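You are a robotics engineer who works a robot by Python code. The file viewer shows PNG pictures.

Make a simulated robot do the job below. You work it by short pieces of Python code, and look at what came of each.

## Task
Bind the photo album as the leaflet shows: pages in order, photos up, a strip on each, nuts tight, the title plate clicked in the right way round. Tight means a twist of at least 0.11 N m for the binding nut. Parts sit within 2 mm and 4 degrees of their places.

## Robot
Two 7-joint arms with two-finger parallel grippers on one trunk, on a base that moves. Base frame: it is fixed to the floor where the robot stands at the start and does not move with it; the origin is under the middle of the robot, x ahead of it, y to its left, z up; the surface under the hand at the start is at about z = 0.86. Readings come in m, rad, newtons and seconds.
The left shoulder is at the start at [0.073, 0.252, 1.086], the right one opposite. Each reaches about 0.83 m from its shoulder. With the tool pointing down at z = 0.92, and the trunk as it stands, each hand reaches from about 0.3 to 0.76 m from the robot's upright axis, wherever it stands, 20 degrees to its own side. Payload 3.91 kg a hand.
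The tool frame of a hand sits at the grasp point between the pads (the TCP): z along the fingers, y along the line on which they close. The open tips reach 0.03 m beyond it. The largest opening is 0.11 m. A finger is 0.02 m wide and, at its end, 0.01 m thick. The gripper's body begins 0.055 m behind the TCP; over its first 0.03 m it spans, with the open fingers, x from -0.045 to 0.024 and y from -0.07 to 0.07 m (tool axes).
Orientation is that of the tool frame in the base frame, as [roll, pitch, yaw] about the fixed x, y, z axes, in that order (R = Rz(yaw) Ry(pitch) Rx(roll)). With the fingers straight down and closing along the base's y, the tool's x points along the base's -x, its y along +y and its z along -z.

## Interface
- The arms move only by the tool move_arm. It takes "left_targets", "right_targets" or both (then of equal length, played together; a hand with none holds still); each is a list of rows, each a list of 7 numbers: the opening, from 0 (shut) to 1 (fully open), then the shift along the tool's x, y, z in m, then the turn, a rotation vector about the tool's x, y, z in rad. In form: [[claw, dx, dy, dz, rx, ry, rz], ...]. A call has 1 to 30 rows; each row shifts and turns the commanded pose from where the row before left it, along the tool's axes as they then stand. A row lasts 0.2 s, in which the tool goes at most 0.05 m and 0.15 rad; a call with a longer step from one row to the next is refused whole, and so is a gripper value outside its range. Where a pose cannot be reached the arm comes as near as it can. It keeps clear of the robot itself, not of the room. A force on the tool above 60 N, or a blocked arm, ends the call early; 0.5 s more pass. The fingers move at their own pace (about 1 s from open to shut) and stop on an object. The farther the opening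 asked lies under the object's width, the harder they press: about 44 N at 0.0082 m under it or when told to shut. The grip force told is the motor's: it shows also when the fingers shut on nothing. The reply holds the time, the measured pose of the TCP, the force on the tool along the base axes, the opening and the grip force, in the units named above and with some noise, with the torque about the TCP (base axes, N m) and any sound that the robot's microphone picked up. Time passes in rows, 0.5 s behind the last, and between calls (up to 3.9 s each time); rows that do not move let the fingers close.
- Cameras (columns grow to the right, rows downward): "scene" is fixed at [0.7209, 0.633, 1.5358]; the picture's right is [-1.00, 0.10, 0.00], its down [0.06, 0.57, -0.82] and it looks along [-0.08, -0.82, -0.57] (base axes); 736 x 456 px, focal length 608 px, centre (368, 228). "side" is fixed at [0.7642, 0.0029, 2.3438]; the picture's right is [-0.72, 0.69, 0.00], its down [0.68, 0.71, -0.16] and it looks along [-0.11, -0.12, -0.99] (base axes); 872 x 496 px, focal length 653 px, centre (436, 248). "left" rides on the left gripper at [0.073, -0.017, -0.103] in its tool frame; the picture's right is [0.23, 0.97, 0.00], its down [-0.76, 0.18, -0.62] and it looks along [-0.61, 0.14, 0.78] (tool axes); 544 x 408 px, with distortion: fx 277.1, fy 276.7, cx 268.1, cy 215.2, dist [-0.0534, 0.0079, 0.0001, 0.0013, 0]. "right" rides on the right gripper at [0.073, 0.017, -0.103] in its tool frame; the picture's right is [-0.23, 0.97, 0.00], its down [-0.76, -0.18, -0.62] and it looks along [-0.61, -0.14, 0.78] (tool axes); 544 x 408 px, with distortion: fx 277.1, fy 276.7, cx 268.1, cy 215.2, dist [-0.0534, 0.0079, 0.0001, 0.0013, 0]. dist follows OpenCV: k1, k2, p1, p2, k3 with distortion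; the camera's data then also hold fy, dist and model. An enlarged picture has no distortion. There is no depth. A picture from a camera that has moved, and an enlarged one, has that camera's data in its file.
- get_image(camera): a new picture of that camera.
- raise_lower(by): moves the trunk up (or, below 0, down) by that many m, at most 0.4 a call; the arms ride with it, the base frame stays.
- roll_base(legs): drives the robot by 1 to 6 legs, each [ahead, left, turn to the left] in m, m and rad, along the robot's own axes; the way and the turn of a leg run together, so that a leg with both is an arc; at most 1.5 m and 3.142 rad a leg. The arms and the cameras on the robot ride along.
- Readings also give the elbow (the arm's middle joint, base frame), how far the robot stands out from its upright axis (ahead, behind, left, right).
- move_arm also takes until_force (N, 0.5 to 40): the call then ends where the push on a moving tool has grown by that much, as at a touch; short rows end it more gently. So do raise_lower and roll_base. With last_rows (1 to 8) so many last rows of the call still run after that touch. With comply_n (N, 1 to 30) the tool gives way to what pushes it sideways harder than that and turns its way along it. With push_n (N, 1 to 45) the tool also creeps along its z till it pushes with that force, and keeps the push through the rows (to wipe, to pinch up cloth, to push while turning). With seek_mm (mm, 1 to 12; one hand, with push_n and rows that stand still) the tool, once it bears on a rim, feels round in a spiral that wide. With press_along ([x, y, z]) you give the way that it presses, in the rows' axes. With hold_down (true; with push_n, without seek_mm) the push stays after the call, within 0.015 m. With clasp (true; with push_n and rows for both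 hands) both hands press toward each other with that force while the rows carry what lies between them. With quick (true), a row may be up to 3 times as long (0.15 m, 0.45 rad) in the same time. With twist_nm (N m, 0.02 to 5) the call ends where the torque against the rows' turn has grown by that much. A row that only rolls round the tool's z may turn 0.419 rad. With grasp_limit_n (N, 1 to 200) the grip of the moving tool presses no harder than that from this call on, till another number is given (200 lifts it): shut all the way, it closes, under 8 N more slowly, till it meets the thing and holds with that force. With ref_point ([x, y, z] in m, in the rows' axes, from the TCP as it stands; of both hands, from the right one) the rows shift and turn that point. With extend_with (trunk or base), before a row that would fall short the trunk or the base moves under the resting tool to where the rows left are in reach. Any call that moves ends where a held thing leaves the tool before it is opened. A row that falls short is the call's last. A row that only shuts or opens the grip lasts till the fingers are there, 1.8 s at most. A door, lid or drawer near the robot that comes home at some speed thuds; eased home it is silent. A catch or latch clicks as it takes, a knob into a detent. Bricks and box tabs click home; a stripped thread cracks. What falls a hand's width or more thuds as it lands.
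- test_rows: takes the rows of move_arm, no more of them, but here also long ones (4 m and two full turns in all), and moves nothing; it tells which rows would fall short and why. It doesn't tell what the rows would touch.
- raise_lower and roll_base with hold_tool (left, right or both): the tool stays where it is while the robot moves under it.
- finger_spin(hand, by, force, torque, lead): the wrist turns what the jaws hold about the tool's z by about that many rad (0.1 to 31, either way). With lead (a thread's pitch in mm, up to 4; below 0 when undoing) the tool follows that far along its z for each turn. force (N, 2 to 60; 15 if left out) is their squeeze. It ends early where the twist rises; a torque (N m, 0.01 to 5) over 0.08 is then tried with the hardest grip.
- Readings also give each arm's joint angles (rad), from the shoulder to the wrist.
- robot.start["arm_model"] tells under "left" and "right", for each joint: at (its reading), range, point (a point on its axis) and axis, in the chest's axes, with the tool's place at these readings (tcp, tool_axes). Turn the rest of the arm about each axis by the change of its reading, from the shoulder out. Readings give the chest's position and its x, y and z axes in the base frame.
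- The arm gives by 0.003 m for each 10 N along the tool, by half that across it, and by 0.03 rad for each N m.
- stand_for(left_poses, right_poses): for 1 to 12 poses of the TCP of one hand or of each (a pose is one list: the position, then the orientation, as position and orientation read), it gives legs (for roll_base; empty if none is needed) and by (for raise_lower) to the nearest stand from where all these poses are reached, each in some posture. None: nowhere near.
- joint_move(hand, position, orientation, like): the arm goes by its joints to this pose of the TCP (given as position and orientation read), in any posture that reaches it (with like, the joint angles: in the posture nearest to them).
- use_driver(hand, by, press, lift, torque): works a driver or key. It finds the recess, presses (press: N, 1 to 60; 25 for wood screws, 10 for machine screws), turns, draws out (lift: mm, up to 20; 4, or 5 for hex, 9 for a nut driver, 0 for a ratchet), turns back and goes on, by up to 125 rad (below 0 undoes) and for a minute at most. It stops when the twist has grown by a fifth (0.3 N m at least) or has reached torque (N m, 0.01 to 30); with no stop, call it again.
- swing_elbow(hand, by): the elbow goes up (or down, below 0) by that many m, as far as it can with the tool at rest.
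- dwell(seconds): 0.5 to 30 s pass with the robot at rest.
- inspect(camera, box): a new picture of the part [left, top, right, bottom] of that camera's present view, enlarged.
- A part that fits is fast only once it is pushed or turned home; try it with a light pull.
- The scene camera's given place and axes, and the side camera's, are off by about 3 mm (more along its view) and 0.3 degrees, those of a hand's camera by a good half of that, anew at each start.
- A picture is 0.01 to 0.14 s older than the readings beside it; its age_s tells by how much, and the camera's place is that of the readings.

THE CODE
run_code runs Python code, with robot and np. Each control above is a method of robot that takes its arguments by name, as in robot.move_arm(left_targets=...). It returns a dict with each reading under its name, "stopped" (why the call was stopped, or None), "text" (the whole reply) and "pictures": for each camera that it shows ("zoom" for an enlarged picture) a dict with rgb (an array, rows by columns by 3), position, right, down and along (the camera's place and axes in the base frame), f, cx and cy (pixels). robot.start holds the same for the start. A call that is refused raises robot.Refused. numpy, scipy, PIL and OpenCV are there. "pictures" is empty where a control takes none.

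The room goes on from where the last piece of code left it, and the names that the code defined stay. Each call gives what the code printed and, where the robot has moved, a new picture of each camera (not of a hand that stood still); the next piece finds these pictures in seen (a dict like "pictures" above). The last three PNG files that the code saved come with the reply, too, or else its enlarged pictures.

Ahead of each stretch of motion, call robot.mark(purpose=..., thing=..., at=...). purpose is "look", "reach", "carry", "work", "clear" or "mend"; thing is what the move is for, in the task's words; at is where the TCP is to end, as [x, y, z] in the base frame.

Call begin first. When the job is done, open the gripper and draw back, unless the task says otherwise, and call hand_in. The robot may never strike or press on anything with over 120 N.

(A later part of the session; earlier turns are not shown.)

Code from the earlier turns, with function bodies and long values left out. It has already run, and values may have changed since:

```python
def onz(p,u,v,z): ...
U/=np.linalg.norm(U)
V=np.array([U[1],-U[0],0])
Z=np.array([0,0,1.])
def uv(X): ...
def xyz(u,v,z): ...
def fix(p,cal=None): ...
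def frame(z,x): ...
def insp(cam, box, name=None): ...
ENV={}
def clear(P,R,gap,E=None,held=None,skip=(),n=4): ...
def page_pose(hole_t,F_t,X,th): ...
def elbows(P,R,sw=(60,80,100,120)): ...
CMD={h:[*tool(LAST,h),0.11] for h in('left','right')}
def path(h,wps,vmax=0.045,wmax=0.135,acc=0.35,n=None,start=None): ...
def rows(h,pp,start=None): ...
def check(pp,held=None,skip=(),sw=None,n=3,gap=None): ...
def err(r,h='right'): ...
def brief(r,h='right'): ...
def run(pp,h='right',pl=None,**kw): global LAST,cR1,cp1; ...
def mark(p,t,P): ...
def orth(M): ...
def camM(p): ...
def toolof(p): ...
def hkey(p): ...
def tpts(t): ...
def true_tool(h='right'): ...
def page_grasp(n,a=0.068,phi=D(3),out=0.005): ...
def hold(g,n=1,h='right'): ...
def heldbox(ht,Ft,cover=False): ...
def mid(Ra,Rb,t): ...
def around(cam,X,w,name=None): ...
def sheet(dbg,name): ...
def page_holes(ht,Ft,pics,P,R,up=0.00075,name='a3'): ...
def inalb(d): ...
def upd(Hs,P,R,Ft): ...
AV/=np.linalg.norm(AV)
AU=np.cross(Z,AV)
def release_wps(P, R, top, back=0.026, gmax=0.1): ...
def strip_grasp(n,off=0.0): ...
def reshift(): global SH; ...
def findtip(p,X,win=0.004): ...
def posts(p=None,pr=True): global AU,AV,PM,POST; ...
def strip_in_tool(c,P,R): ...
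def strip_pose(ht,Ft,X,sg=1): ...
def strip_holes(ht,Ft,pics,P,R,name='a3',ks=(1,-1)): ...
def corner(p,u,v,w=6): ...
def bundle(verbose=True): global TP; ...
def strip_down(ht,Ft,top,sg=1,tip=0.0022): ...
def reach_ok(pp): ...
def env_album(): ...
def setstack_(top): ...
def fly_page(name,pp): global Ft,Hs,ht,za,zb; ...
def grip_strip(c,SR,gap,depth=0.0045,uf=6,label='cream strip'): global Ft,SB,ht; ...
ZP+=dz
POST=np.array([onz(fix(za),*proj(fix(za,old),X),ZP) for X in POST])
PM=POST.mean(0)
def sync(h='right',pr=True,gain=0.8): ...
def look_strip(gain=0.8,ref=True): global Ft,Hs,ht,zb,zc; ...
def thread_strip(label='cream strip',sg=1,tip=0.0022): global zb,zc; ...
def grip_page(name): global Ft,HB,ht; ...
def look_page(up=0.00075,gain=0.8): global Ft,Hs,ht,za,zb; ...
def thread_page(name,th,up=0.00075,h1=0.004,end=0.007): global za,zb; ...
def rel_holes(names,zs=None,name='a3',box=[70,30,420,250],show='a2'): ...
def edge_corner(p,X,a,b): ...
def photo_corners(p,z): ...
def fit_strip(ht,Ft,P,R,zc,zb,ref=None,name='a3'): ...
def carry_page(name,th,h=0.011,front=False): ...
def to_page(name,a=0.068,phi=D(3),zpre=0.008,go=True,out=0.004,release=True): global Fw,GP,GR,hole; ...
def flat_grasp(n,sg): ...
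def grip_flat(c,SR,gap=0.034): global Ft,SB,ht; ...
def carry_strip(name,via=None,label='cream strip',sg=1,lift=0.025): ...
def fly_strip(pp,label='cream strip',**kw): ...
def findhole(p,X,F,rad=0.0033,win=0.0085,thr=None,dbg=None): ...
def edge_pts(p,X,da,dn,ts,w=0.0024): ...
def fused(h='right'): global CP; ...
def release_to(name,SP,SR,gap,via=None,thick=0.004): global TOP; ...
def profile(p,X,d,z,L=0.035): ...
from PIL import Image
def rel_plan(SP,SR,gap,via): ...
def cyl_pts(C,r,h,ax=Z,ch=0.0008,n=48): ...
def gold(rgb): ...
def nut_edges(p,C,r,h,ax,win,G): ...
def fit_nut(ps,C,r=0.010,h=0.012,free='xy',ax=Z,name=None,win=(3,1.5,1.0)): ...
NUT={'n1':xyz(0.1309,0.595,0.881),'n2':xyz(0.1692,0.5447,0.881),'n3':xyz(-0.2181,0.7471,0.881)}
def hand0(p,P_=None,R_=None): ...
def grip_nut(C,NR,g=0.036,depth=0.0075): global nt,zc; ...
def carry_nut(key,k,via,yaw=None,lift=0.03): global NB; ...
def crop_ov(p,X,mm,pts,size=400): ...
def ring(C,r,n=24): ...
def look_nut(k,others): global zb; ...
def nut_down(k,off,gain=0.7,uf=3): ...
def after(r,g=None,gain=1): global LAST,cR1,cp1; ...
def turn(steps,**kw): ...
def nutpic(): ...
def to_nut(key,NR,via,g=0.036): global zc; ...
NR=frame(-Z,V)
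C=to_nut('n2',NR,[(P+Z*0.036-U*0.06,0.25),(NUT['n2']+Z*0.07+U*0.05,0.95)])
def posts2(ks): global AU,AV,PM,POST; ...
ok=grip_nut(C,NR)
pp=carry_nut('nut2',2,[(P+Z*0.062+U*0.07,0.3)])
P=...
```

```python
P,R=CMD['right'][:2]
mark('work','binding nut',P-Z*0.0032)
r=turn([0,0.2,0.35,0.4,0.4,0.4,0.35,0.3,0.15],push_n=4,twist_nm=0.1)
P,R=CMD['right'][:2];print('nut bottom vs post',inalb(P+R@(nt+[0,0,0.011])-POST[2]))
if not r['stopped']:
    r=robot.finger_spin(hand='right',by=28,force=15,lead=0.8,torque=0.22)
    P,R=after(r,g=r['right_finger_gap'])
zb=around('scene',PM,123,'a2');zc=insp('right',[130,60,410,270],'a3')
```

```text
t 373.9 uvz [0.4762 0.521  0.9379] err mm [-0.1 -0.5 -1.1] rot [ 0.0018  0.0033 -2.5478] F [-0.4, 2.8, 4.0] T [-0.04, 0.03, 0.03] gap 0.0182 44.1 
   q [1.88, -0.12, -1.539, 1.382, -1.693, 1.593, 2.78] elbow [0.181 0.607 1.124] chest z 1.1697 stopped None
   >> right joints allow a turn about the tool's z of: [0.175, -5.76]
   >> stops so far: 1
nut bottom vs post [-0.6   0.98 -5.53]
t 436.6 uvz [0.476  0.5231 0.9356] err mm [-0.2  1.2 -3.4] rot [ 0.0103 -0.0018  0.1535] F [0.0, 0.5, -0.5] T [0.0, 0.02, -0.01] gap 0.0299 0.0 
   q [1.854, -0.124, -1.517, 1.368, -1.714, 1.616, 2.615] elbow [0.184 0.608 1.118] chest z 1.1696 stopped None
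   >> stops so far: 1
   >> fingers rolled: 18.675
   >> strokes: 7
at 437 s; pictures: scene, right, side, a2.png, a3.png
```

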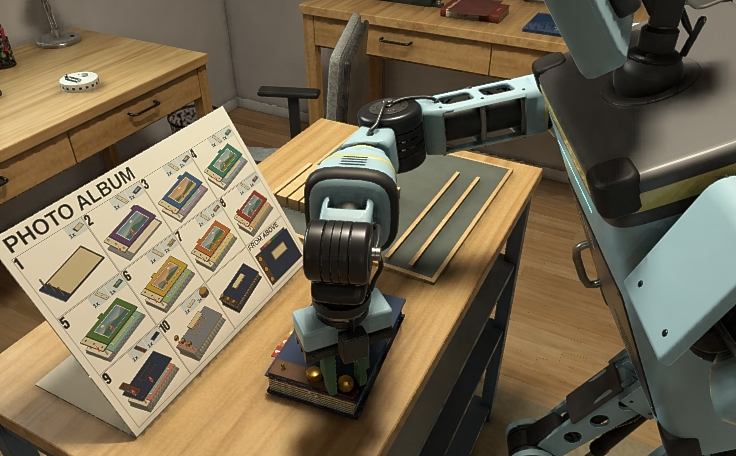

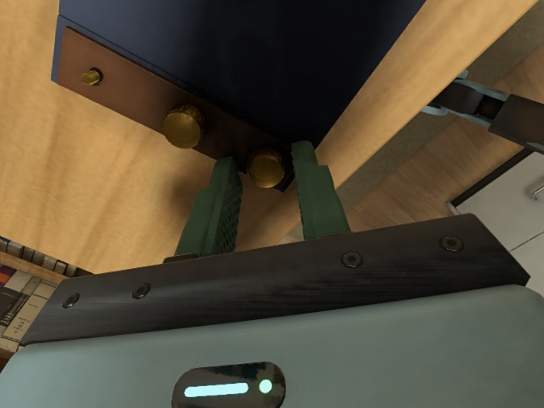

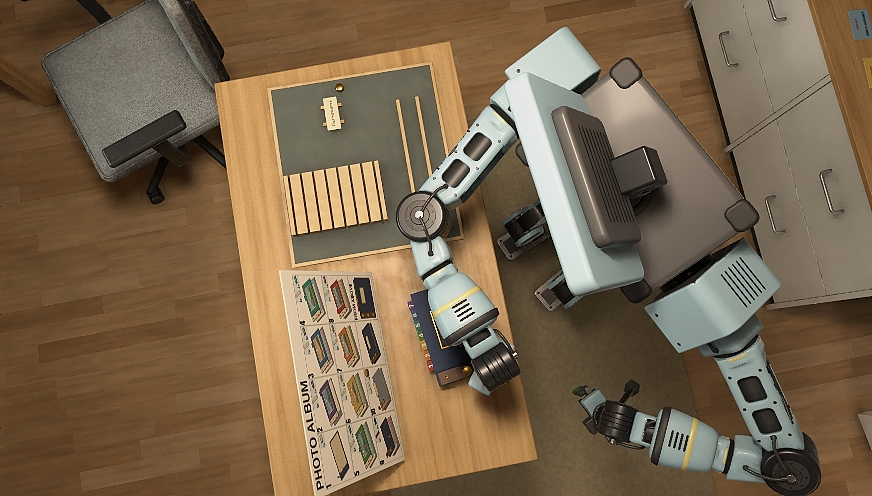

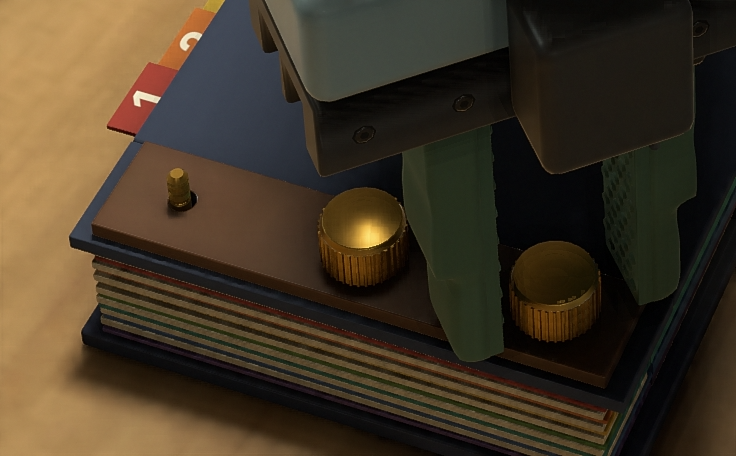

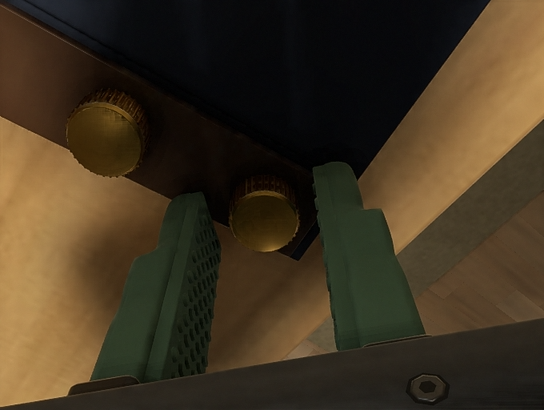

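```python
mark('work','binding nut',P-Z*0.0007)
r=robot.finger_spin(hand='right',by=9,force=15,lead=0.8,torque=0.22)
P,R=after(r,g=r['right_finger_gap'])
zb=around('scene',PM,123,'a2');zc=insp('right',[130,60,410,270],'a3')
```

```text
t 486.8 uvz [0.4764 0.522  0.9344] err mm [-0.4 -1.3 -2.1] rot [-0.0023  0.0171  1.1007] F [-0.3, -0.7, -0.3] T [0.01, -0.03, 0.02] gap 0.0307 0.1 
   q [1.876, -0.119, -1.545, 1.382, -1.691, 1.581, 1.525] elbow [0.179 0.612 1.124] chest z 1.1696 stopped the twist at the wrist rose to the torque asked for
   >> stops so far: 1
   >> fingers rolled: 8.308
   >> strokes: 6
   >> stopped: the twist at the wrist rose to the torque asked for
at 487 s; pictures: scene, right, side, a2.png, a3.png
```

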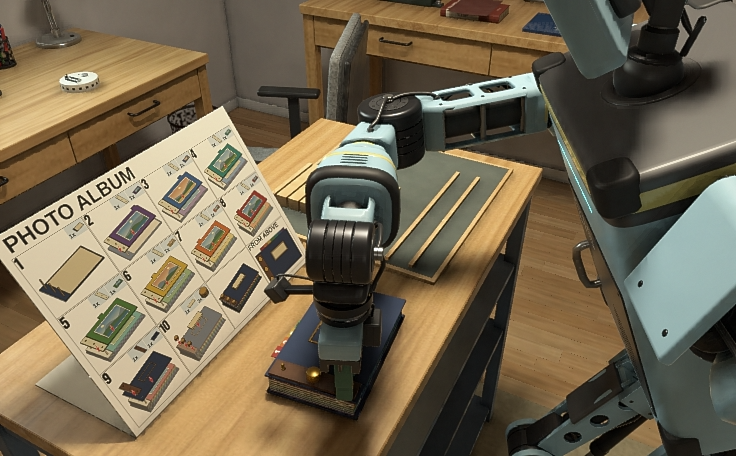

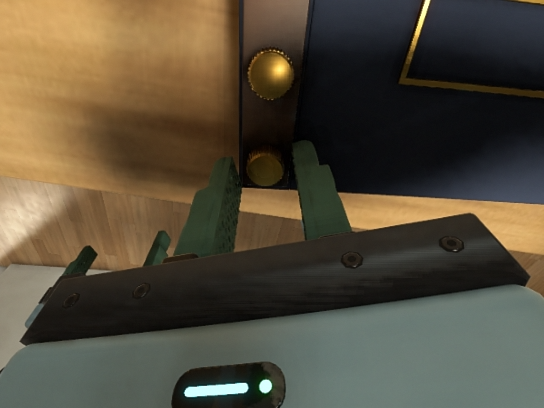

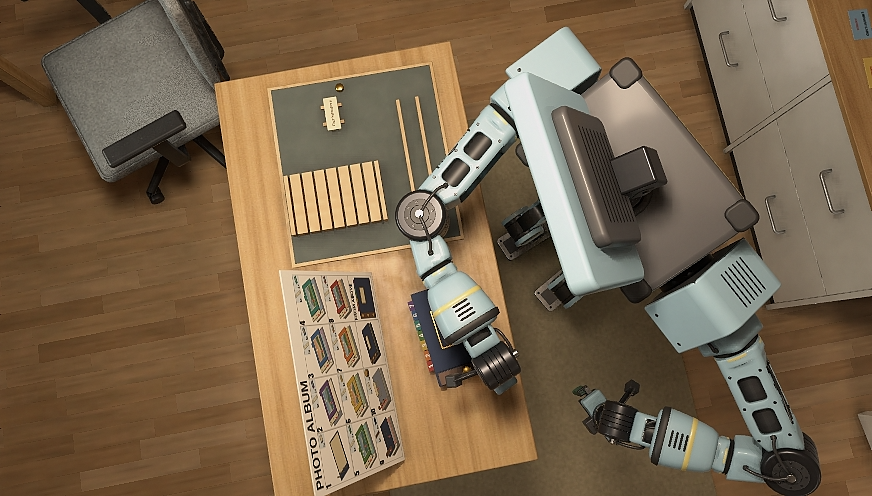

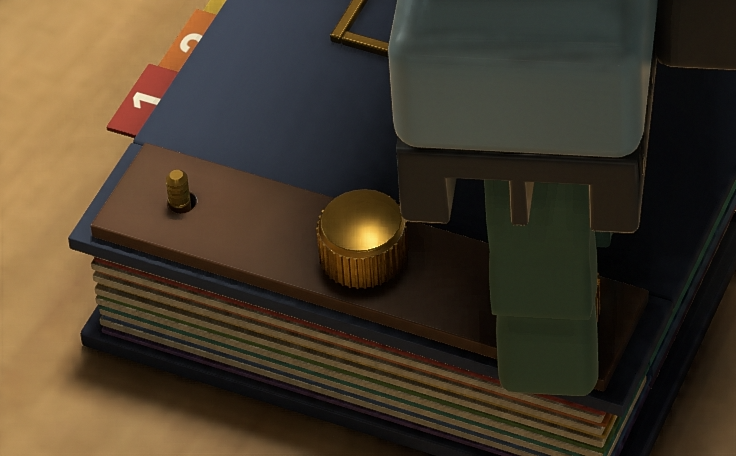

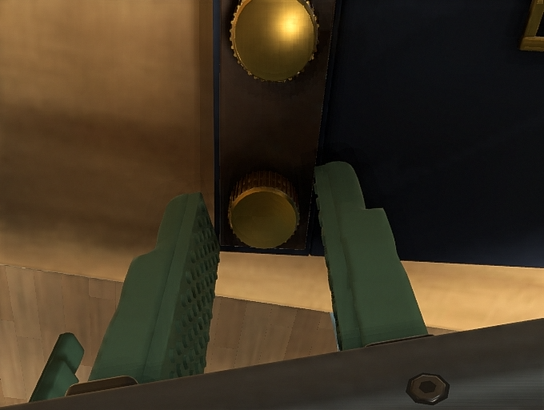

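```python
c=POST[2].copy();c[2]=0.9083;ENV['nutn']=(c,np.stack([AU,AV,Z],1),np.array([.01,.01,.006]))
P,R=CMD['right'][:2];NR=frame(-Z,U)
C=to_nut('n3',NR,[(P+Z*0.04-U*0.06+V*0.02,0.1),(xyz(0.1,0.65,0.985),0.55),(NUT['n3']+Z*0.075+U*0.05-V*0.015,0.97)])
zs=around('scene',PM-Z*0.015,123,'a2');zt=around('side',PM-AU*0.03,146,'a3')
```

```text
19 rows [(9.2, ('f1', 'nutn'), 0), (9.8, ('f2', 'nutn'), 0), (12.7, ('f2', 'nut3'), 18), (12.9, ('f1', 'nut3'), 18), (14.7, ('f1', 'plate'), 18), (15.5, ('f1', 'posts'), 0), (18.4, ('f2', 'posts'), 0), (19.3, ('f1', 'album'), 0)]
  reach 0.327 0.532 every row is in reach
t 491.7 uvz [-0.2183  0.7443  0.9175] err mm [-0.2 -2.8 -3.5] rot [-0.0036 -0.     -0.0069] F [0.1, -0.2, -0.2] T [-0.01, 0.02, 0.03] gap 0.0358 0.1 
   q [1.735, 1.758, -1.513, 1.806, -1.573, 1.363, -1.059] elbow [-0.337  0.468  1.171] chest z 1.1693 stopped None
   >> right joints allow a turn about the tool's z of: [4.014, -1.92]
   >> stops so far: 1
   est-cmd mm [ 0.1 -2.5 -1.9] [-0.0042 -0.0008 -0.0062]
  nut [-0.218   0.7469  0.881 ] r,h [10.  11.5] n [59] med 0.119
in tool [ 0.1  1.7 38.5]
at 492 s; pictures: scene, right, side, a1.png, a2.png, a3.png
```

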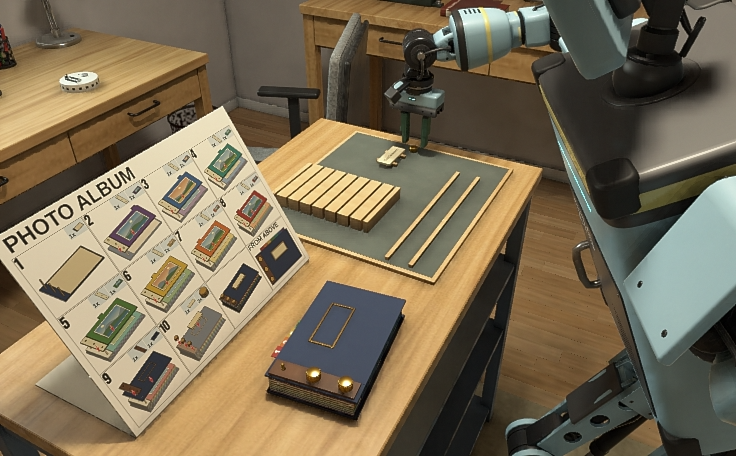

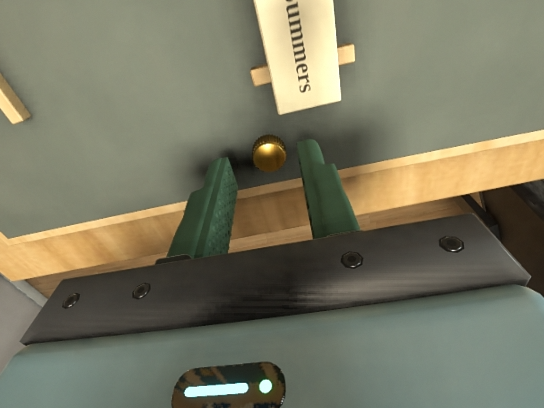

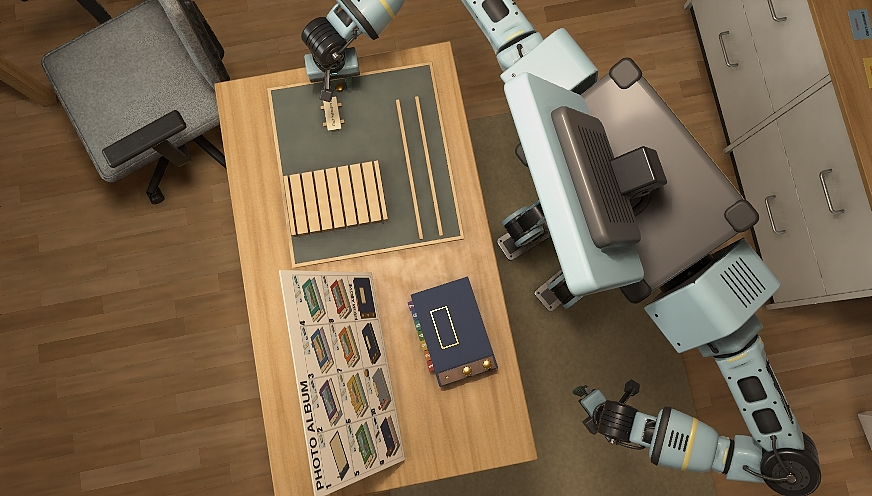

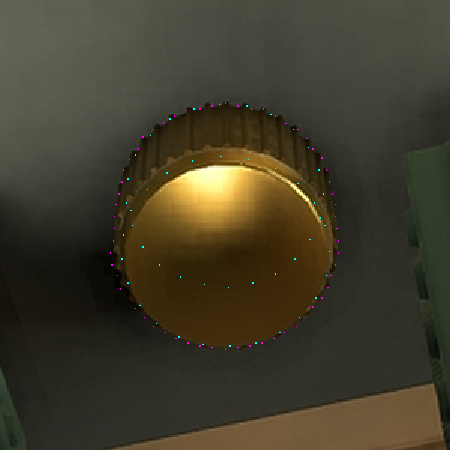

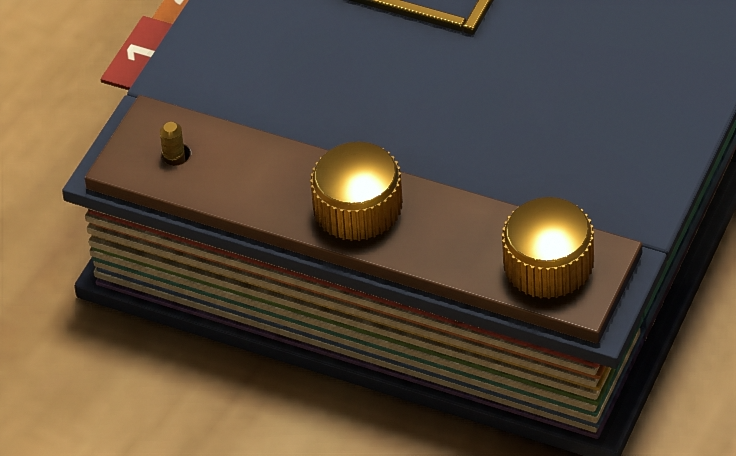

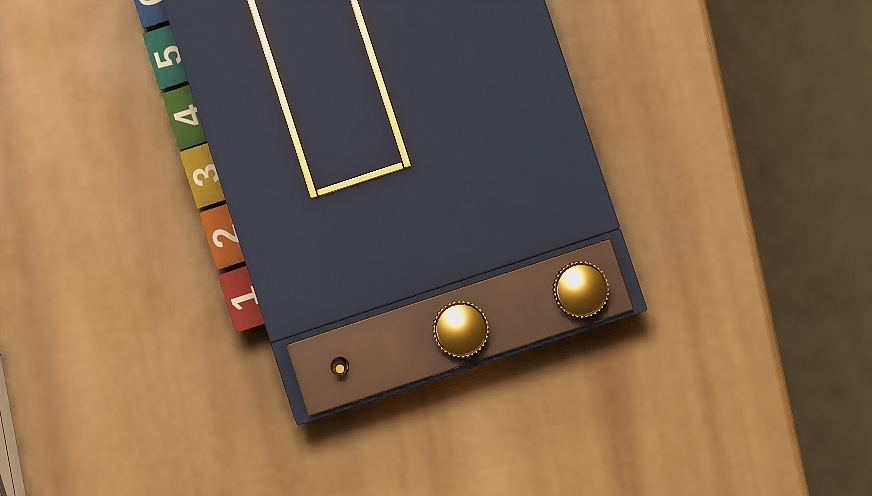

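```python
posts2([0])
zpl=insp('right',[215,0,385,128],'a2');zpl_pose=[a.copy() for a in CMD['right'][:2]]
# tops of the seated nuts, and the album's yaw
def top_circle(p,C,r=0.0092):
    return crop_ov(fix(p),C,14,np.vstack([ring(C,0.009),ring(C-Z*0.0012,0.0102,36)]),350)
Image.fromarray(np.hstack([top_circle(p,POST[k]+Z*0.003) for k in(1,2) for p in(zt,zs)])).save('a3.png')
ok=grip_nut(C,NR);print(ok)
```

```text
post 0 moved [-0.04  1.77  0.  ] d 3.1
  PM [0.4837 0.5683 0.9114]
t 493.1 uvz [-0.2194  0.7472  0.9028] err mm [-1.5  0.3 -0.7] rot [0.0086 0.004  0.0011] F [0.7, 0.6, 0.0] T [0.0, 0.01, 0.02] gap 0.0358 0.0 
   q [1.71, 1.742, -1.536, 1.78, -1.569, 1.323, -1.079] elbow [-0.337  0.469  1.168] chest z 1.1693 stopped None
   >> right joints allow a turn about the tool's z of: [4.014, -1.92]
   >> stops so far: 1
   est-cmd mm [-1.6 -0.3  0.1] [0.0081 0.0036 0.0016]
t 493.9 uvz [-0.2195  0.7473  0.9028] err mm [-0.3  0.6 -0.8] rot [ 0.0021  0.0011 -0.0002] F [-0.2, 0.6, 0.2] T [0.01, -0.05, 0.0] gap 0.0188 43.6 
   q [1.71, 1.742, -1.536, 1.782, -1.569, 1.323, -1.079] elbow [-0.337  0.469  1.168] chest z 1.1693 stopped None
   >> right joints allow a turn about the tool's z of: [4.014, -1.92]
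   >> stops so far: 1
   est-cmd mm [-0.2 -0.1 -0. ] [0.0016 0.0007 0.0003]
  nut [-0.2178  0.7464  0.881 ] r,h [10. 11.] n [50] med 0.16
in tool [ 1.5 -0.1 22.5] axis [ 0.0035 -0.0078 -1.    ]
True
at 494 s; pictures: scene, right, side, a2.png, a3.png, a1.png
```

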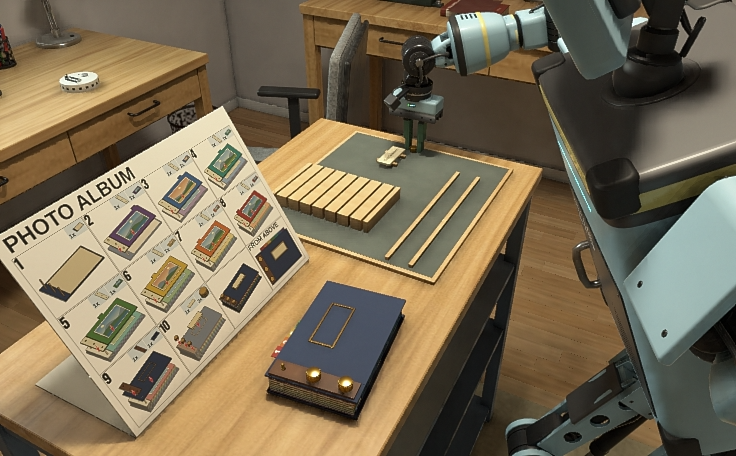

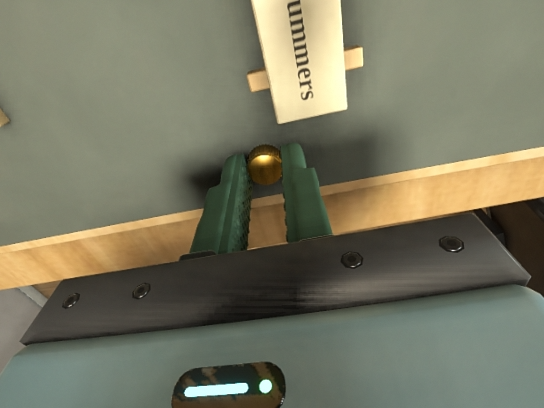

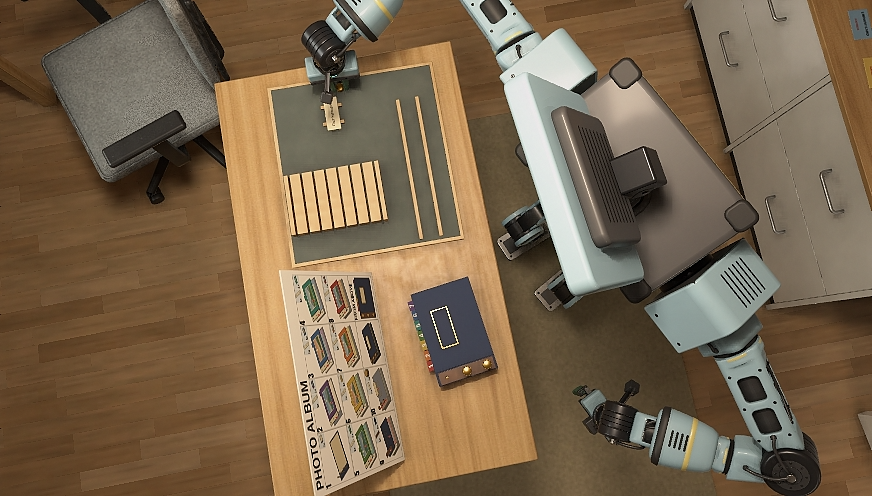

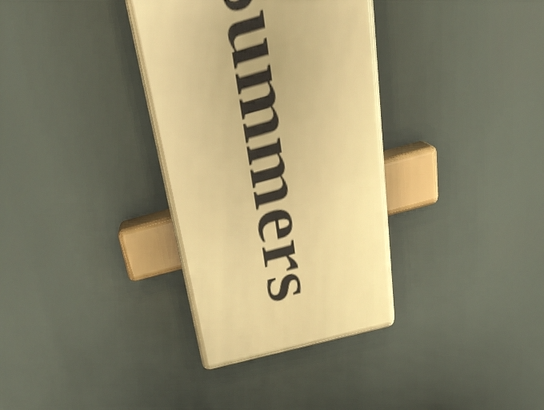

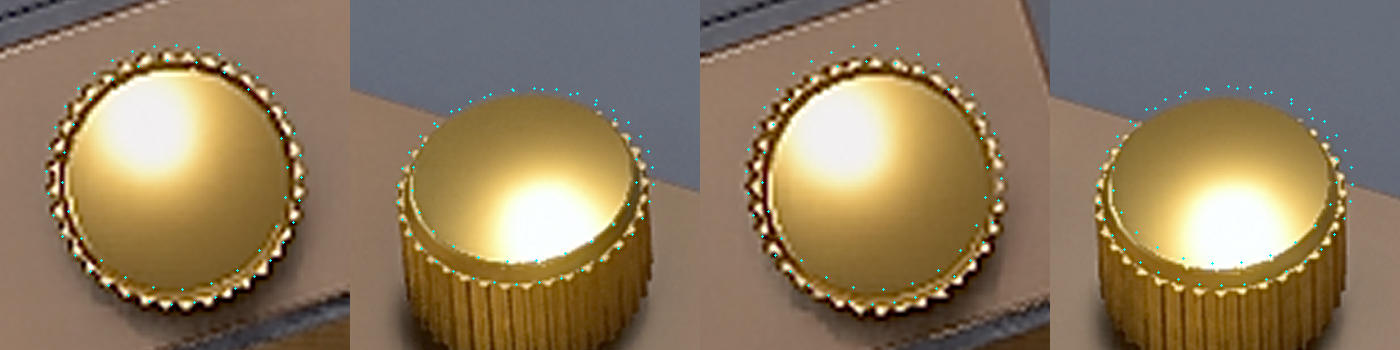

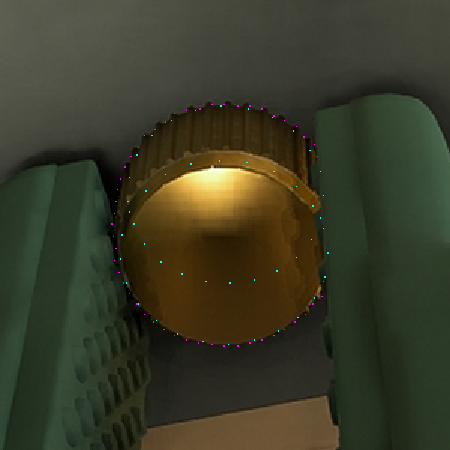

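```python
POST[1]+=AU*0.00035;POST[2]+=AU*0.0007;AV=POST[0]-POST[2];AV[2]=0;AV/=np.linalg.norm(AV);AU=np.cross(Z,AV);PM=POST.mean(0)
for k,j in(('nutm',1),('nutn',2)):
    c=POST[j].copy();c[2]=0.9083;ENV[k]=(c,np.stack([AU,AV,Z],1),np.array([.01,.01,.006]))
P,R=CMD['right'][:2]
pp=carry_nut('nut3',0,[(P+Z*0.065+U*0.07-V*0.015,0.15)])
if pp:
    mark('carry','binding nut',pp[-1][0]);r=run(pp);P,R=sync()
    print('nut bottom vs post',inalb(P+R@(nt+[0,0,0.011])-POST[0]))
    C=P+R@nt;zb=around('scene',PM,123);q=fix(zb)
    Image.fromarray(np.hstack([crop_ov(q,C-Z*0.008,18,np.vstack([ring(C,0.0092),ring(C-Z*0.0102,0.01),ring(POST[0]-Z*0.008,0.0025,12)]),500),crop_ov(q,POST[1],18,ring(POST[1]+Z*0.003,0.0092),500)])).save('a1.png')
    z=hand0(insp('right',[70,110,330,305],'a3'))
    Image.fromarray(np.hstack([crop_ov(z,X,16,ring(X,0.0092)) for X in (POST[2]+Z*0.003,POST[1]+Z*0.003,C)])).save('a2.png')
```

```text
18 rows [(5.0, ('held', 'posts'), 17), (8.5, ('f2', 'posts'), 17), (11.4, ('f1', 'posts'), 17), (14.1, ('held', 'album'), 17), (17.1, ('f2', 'nutm'), 17), (17.6, ('f1', 'album'), 17), (31.3, ('held', 'plate'), 0), (32.4, ('held', 'nutm'), 16)]
  reach 0.348 0.58 every row is in reach
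t 498.1 uvz [0.489  0.6112 0.9492] err mm [-0.2 -2.8 -0.7] rot [-0.0088 -0.0007  0.0003] F [0.3, -0.7, -0.3] T [0.0, 0.01, -0.01] gap 0.0188 43.6 
   q [1.911, -0.117, -1.513, 1.105, -1.686, 1.595, -0.042] elbow [0.177 0.61  1.134] chest z 1.1691 stopped None
   >> right joints allow a turn about the tool's z of: [2.967, -2.967]
   >> stops so far: 1
   est-cmd mm [-0.6 -2.8 -0.2] [-0.0092 -0.0008  0.0006]
nut bottom vs post [-0.17 -2.03  4.84]
at 498 s; pictures: scene, right, side, a1.png, a3.png, a2.png
```

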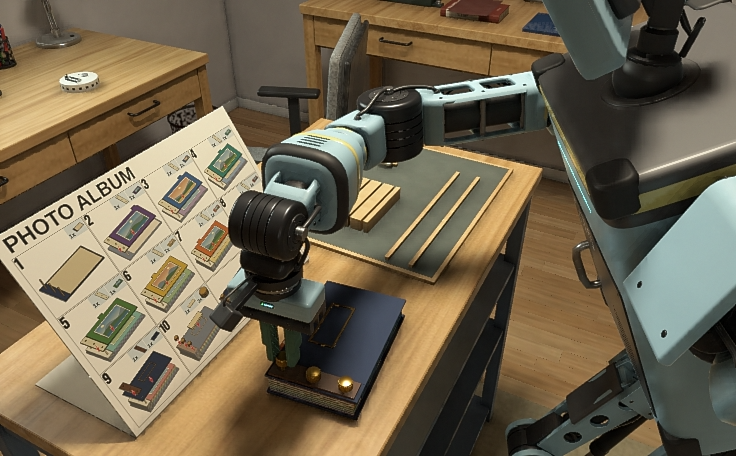

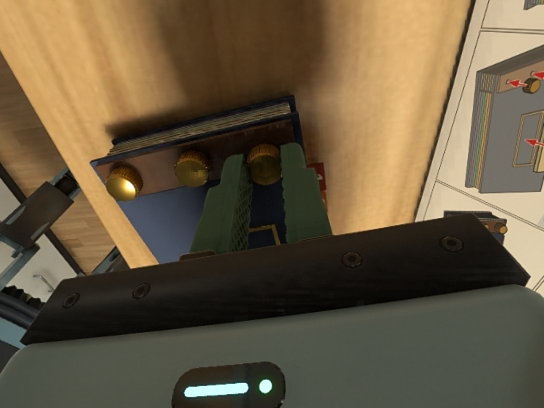

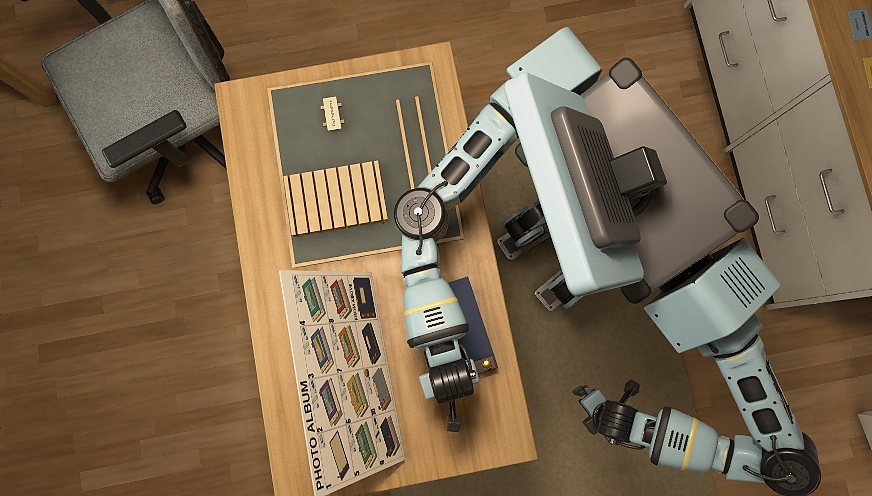

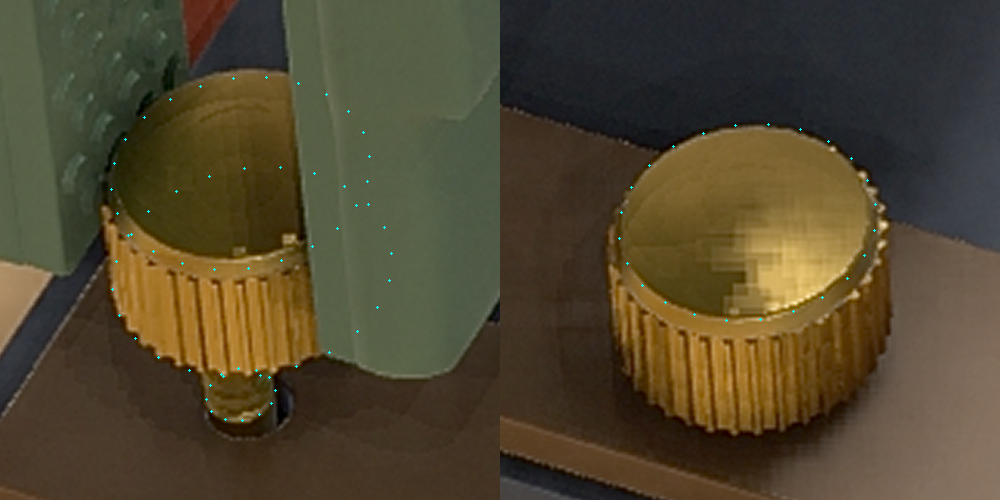

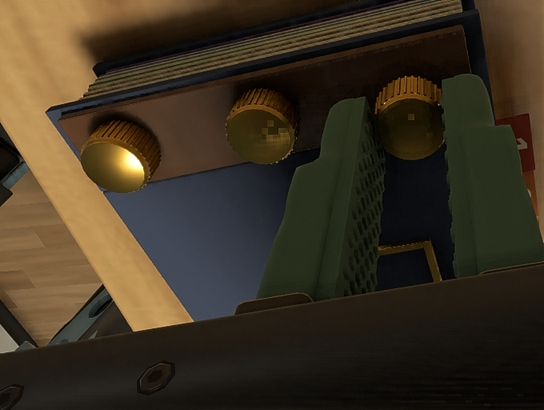

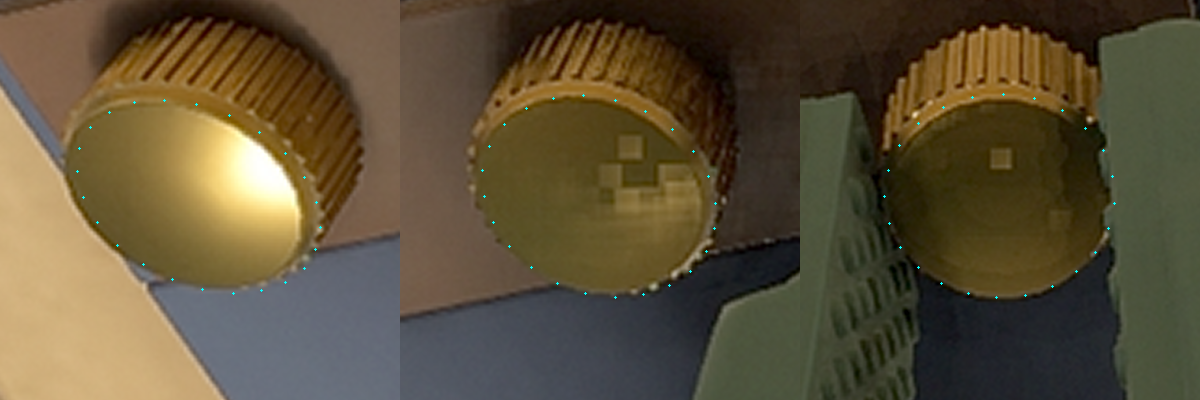

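```python
r=nut_down(0,(-0.3,-1.5),gain=0.75)
P,R=CMD['right'][:2];C=P+R@nt;zb=around('scene',PM,123);q=fix(zb)
Image.fromarray(np.hstack([crop_ov(q,C-Z*0.008,18,np.vstack([ring(C,0.0092),ring(C-Z*0.0102,0.01)]),500),crop_ov(q,POST[1],18,ring(POST[1]+Z*0.003,0.0092),500)])).save('a1.png')
```

```text
t 499.7 uvz [0.489  0.6146 0.9398] err mm [-0.1  1.4  0.9] rot [ 0.0058  0.0012 -0.0021] F [0.4, 0.7, 1.0] T [0.05, 0.03, 0.0] gap 0.0188 44.0 
   q [1.895, -0.119, -1.517, 1.08, -1.686, 1.58, -0.065] elbow [0.182 0.613 1.13 ] chest z 1.1691 stopped stopped in row 5 (right hand): the force on the tool changed by as much as was asked; the commanded pose now lies on the row's line, as far along as the tool got
   >> right joints allow a turn about the tool's z of: [3.142, -2.793]
   >> stops so far: 1
   >> stopped in row 5 (right hand): the force on the tool changed by as much as was asked; the commanded pose now lies on the row's line, as far along as the tool got
   est-cmd mm [0.2 1.8 1.6] [ 0.0041  0.0014 -0.0018]
nut bottom vs post [ 0.1   0.74 -4.44]
at 500 s; pictures: scene, right, side, a1.png
```

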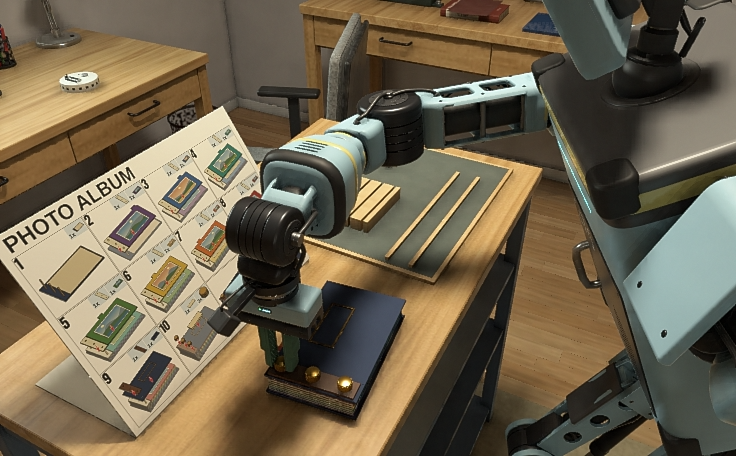

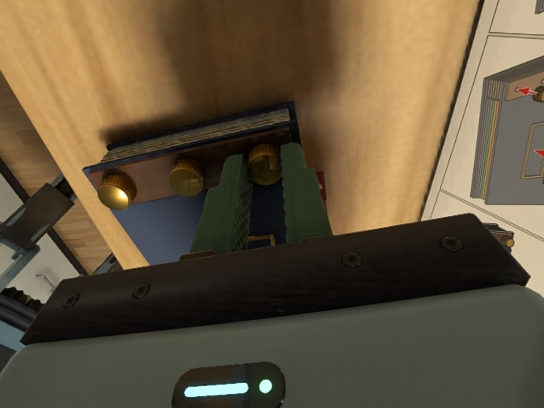

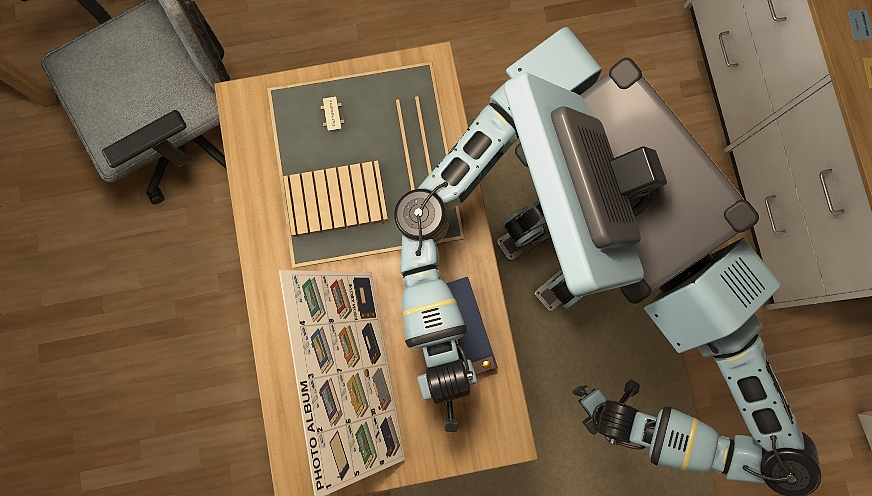

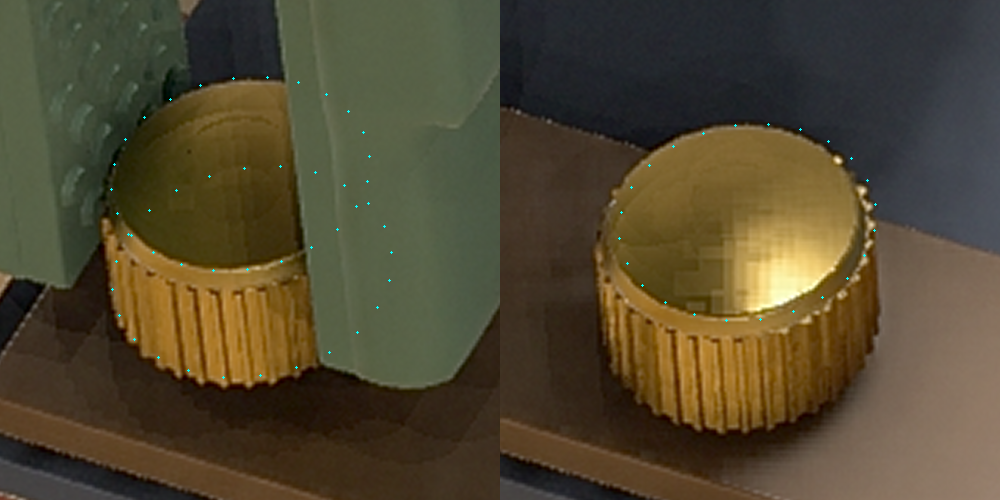

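```python
P,R=CMD['right'][:2]
mark('work','binding nut',P-Z*0.0035)
st=[0.2,0.35,0.4,0.4,0.4,0.4,0.35,0.25,0.1]
r=turn([0]+st,push_n=4,twist_nm=0.1,ref_point=[float(nt[0]),0,float(nt[2])])
P,R=CMD['right'][:2];print('nut bottom vs post',inalb(P+R@(nt+[0,0,0.011])-POST[0]))
if not r['stopped']:
    g=0.030/0.11
    rw=[[g,0,0,0,0,0,0]]+[[g,float(nt[0]) if i==0 else 0,0,0,0,0,-s] for i,s in enumerate(st)]
    r=robot.move_arm(right_targets=rw);P,R=after(r,g=0.030)
    zc=insp('right',[190,80,350,200]);Cn=POST[0].copy();Cn[2]=0.9175
    z=hand0(zc);Image.fromarray(crop_ov(z,P+R@np.array([0,0,nt[2]]),16,ring(P+R@np.array([0,0,nt[2]]),0.0092))).save('a1.png')
    zb=around('scene',PM,123,'a2')
```

```text
t 502.5 uvz [0.4908 0.6141 0.9386] err mm [ 1.5 -0.8 -1.9] rot [ 0.0026 -0.0011 -2.8473] F [-4.1, -2.2, 5.0] T [-0.01, 0.04, 0.03] gap 0.0188 43.6 
   q [1.838, -0.136, -1.424, 1.065, -1.792, 1.639, 2.772] elbow [0.185 0.608 1.117] chest z 1.1697 stopped None
   >> right joints allow a turn about the tool's z of: [0.175, -5.76]
   >> stops so far: 1
nut bottom vs post [-0.45  1.37 -5.22]
t 506.0 uvz [0.4904 0.6142 0.9369] err mm [-1.1 -0.2 -2.8] rot [-0.0016 -0.0015  2.8519] F [0.0, -0.5, 1.1] T [0.01, 0.0, -0.02] gap 0.0306 0.0 
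   q [1.901, -0.126, -1.532, 1.07, -1.677, 1.569, -0.068] elbow [0.183 0.607 1.128] chest z 1.169 stopped None
   >> right joints allow a turn about the tool's z of: [3.142, -2.793]
   >> stops so far: 1
at 506 s; pictures: scene, right, side, a1.png, a2.png
```

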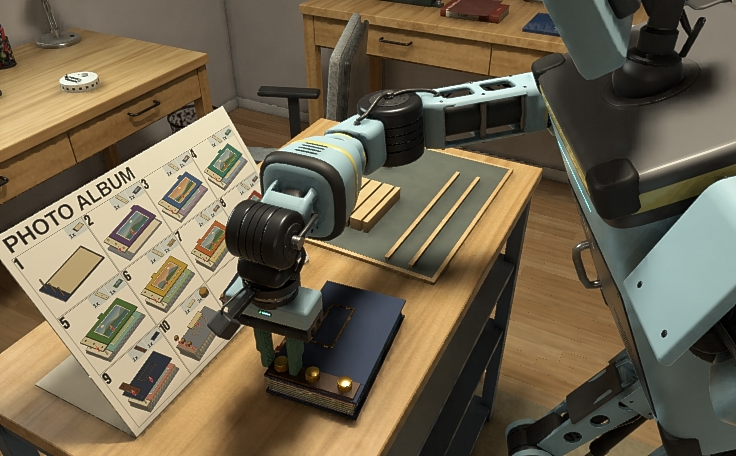

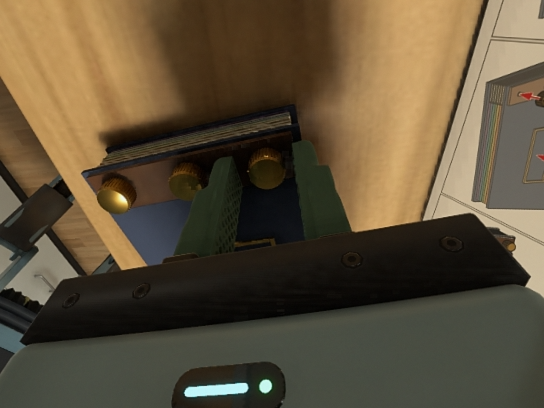

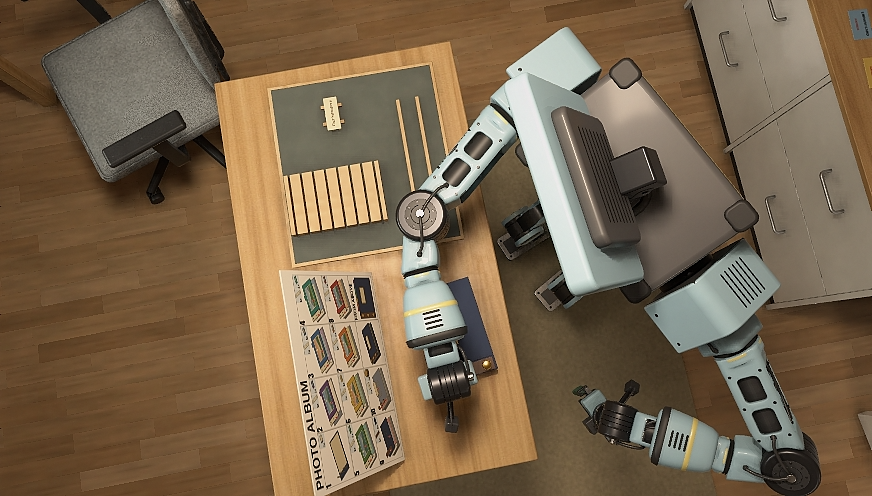

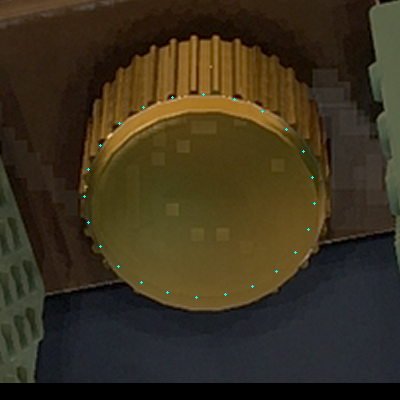

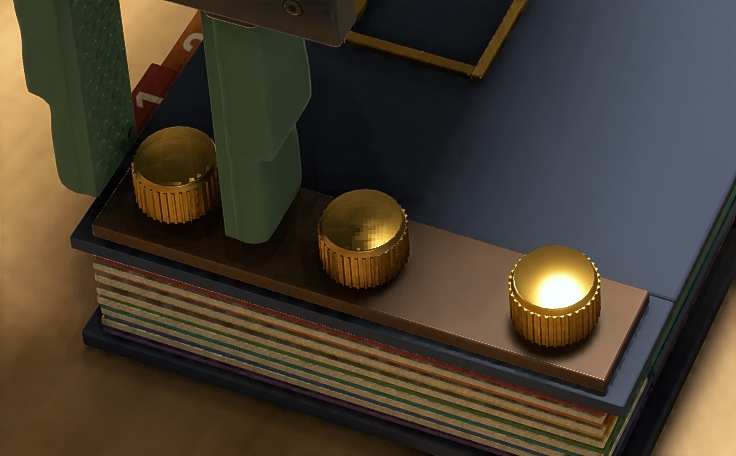

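```python
mark('work','binding nut',P-Z*0.0024)
for it in range(2):
    r=robot.finger_spin(hand='right',by=30 if it==0 else 12,force=15,lead=0.6,torque=0.22)
    P,R=after(r,g=r['right_finger_gap'])
    if r['stopped']:break
zb=around('scene',PM,123,'a2');zc=insp('right',[130,60,410,270],'a3')
```

```text
t 573.1 uvz [0.4905 0.6132 0.9333] err mm [-0.4 -1.3 -4.2] rot [ 0.0038  0.0014 -2.8202] F [0.9, 0.1, -0.6] T [0.05, -0.01, 0.0] gap 0.031 0.0 
   q [1.878, -0.126, -1.504, 1.075, -1.714, 1.581, 2.752] elbow [0.182 0.609 1.126] chest z 1.169 stopped None
   >> stops so far: 1
   >> fingers rolled: 21.642
   >> strokes: 8
t 621.8 uvz [0.4902 0.6128 0.9348] err mm [-0.6 -0.8  0.5] rot [0.0033 0.0112 0.5701] F [-0.3, 0.4, 0.1] T [-0.02, 0.03, -0.02] gap 0.0304 0.0 
   q [1.892, -0.113, -1.529, 1.089, -1.681, 1.557, 2.189] elbow [0.177 0.611 1.127] chest z 1.169 stopped None
   >> stops so far: 1
   >> fingers rolled: 12.008
   >> strokes: 5
at 622 s; pictures: scene, right, side, a2.png, a3.png
```

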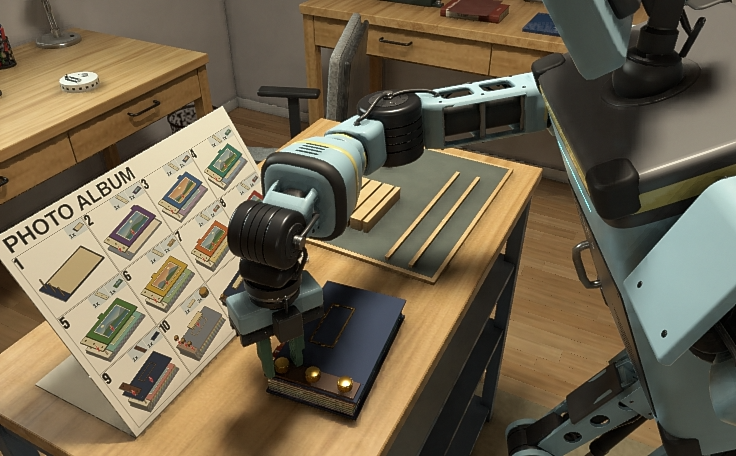

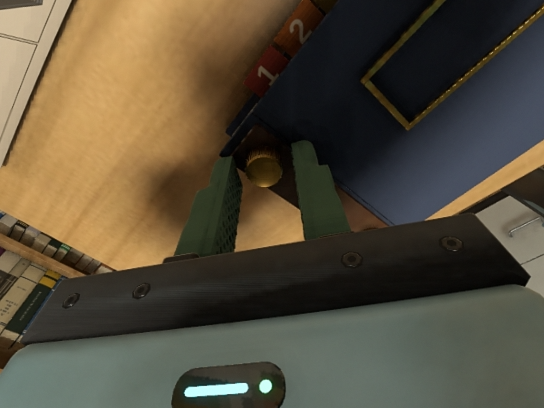

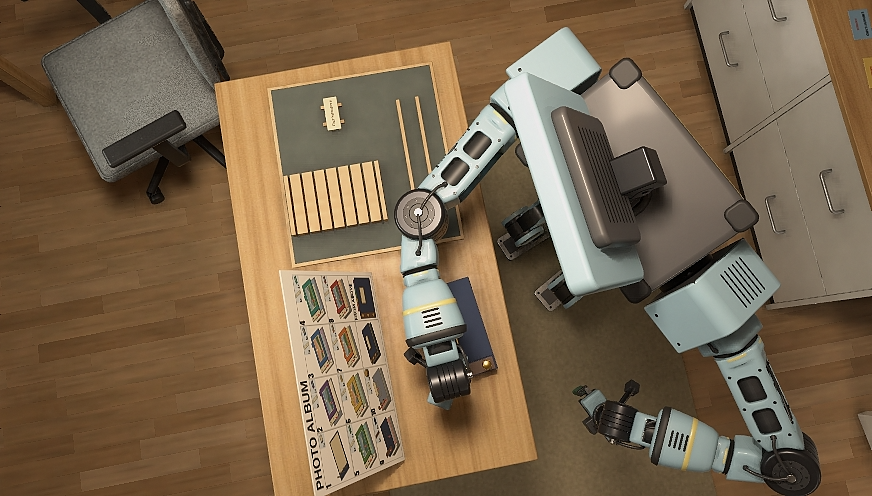

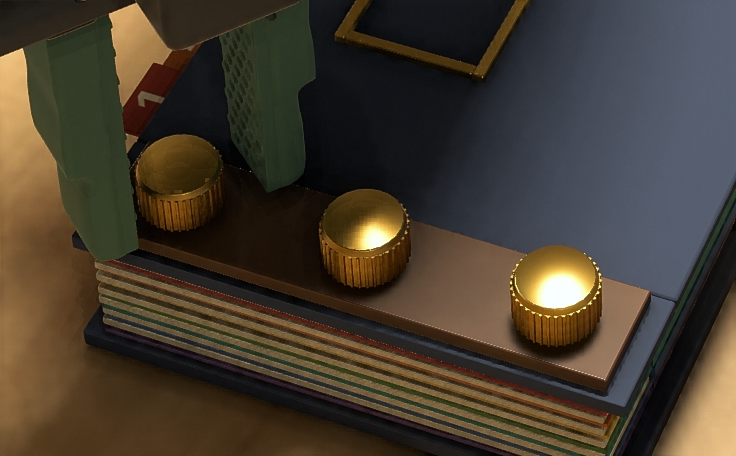

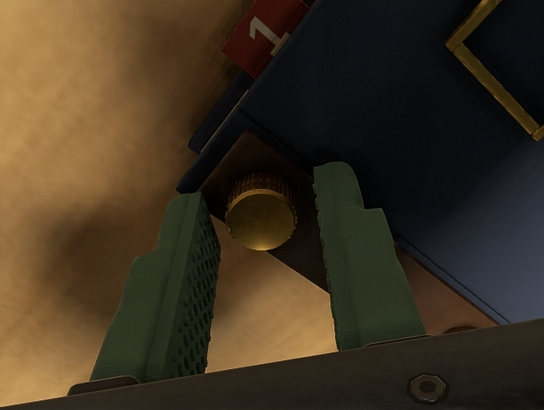

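```python
print(r['text'][-300:])
q=fix(zb);Image.fromarray(np.hstack([crop_ov(q,POST[k],14,np.vstack([ring(POST[k]+Z*0.003,0.009),ring(POST[k]-Z*0.009,0.0102)]),450) for k in(0,1,2)])).save('a1.png')
P,R=CMD['right'][:2];z=hand0(insp('right',[190,100,350,220]));Cn=POST[0]+Z*0.003;print('nut in tool',np.round(R.T@(Cn-P)*1000,1))
X=P+R[:,2]*((Cn-P)@R[:,2]);Image.fromarray(np.hstack([crop_ov(z,X,16,ring(X,0.009),500),crop_ov(z,Cn,16,ring(Cn,0.009),500)])).save('a2.png')
```

```text
left (down, up): [-0.422, 0.092]
robot x, y, heading: [0.2515, 0.0375, -0.147]
stands out: [0.582, 0.281, 0.649, 0.313]
chest position: [0.2915, 0.0357, 1.169]
chest axes: [[0.9013, -0.1294, -0.4135], [0.1421, 0.9899, 0.0], [0.4093, -0.0587, 0.9105]]
stops so far: 1
fingers rolled: 12.008
strokes: 5
nut in tool [ 0.6 -0.4 20.7]
at 622 s; pictures: a1.png, a2.png
```

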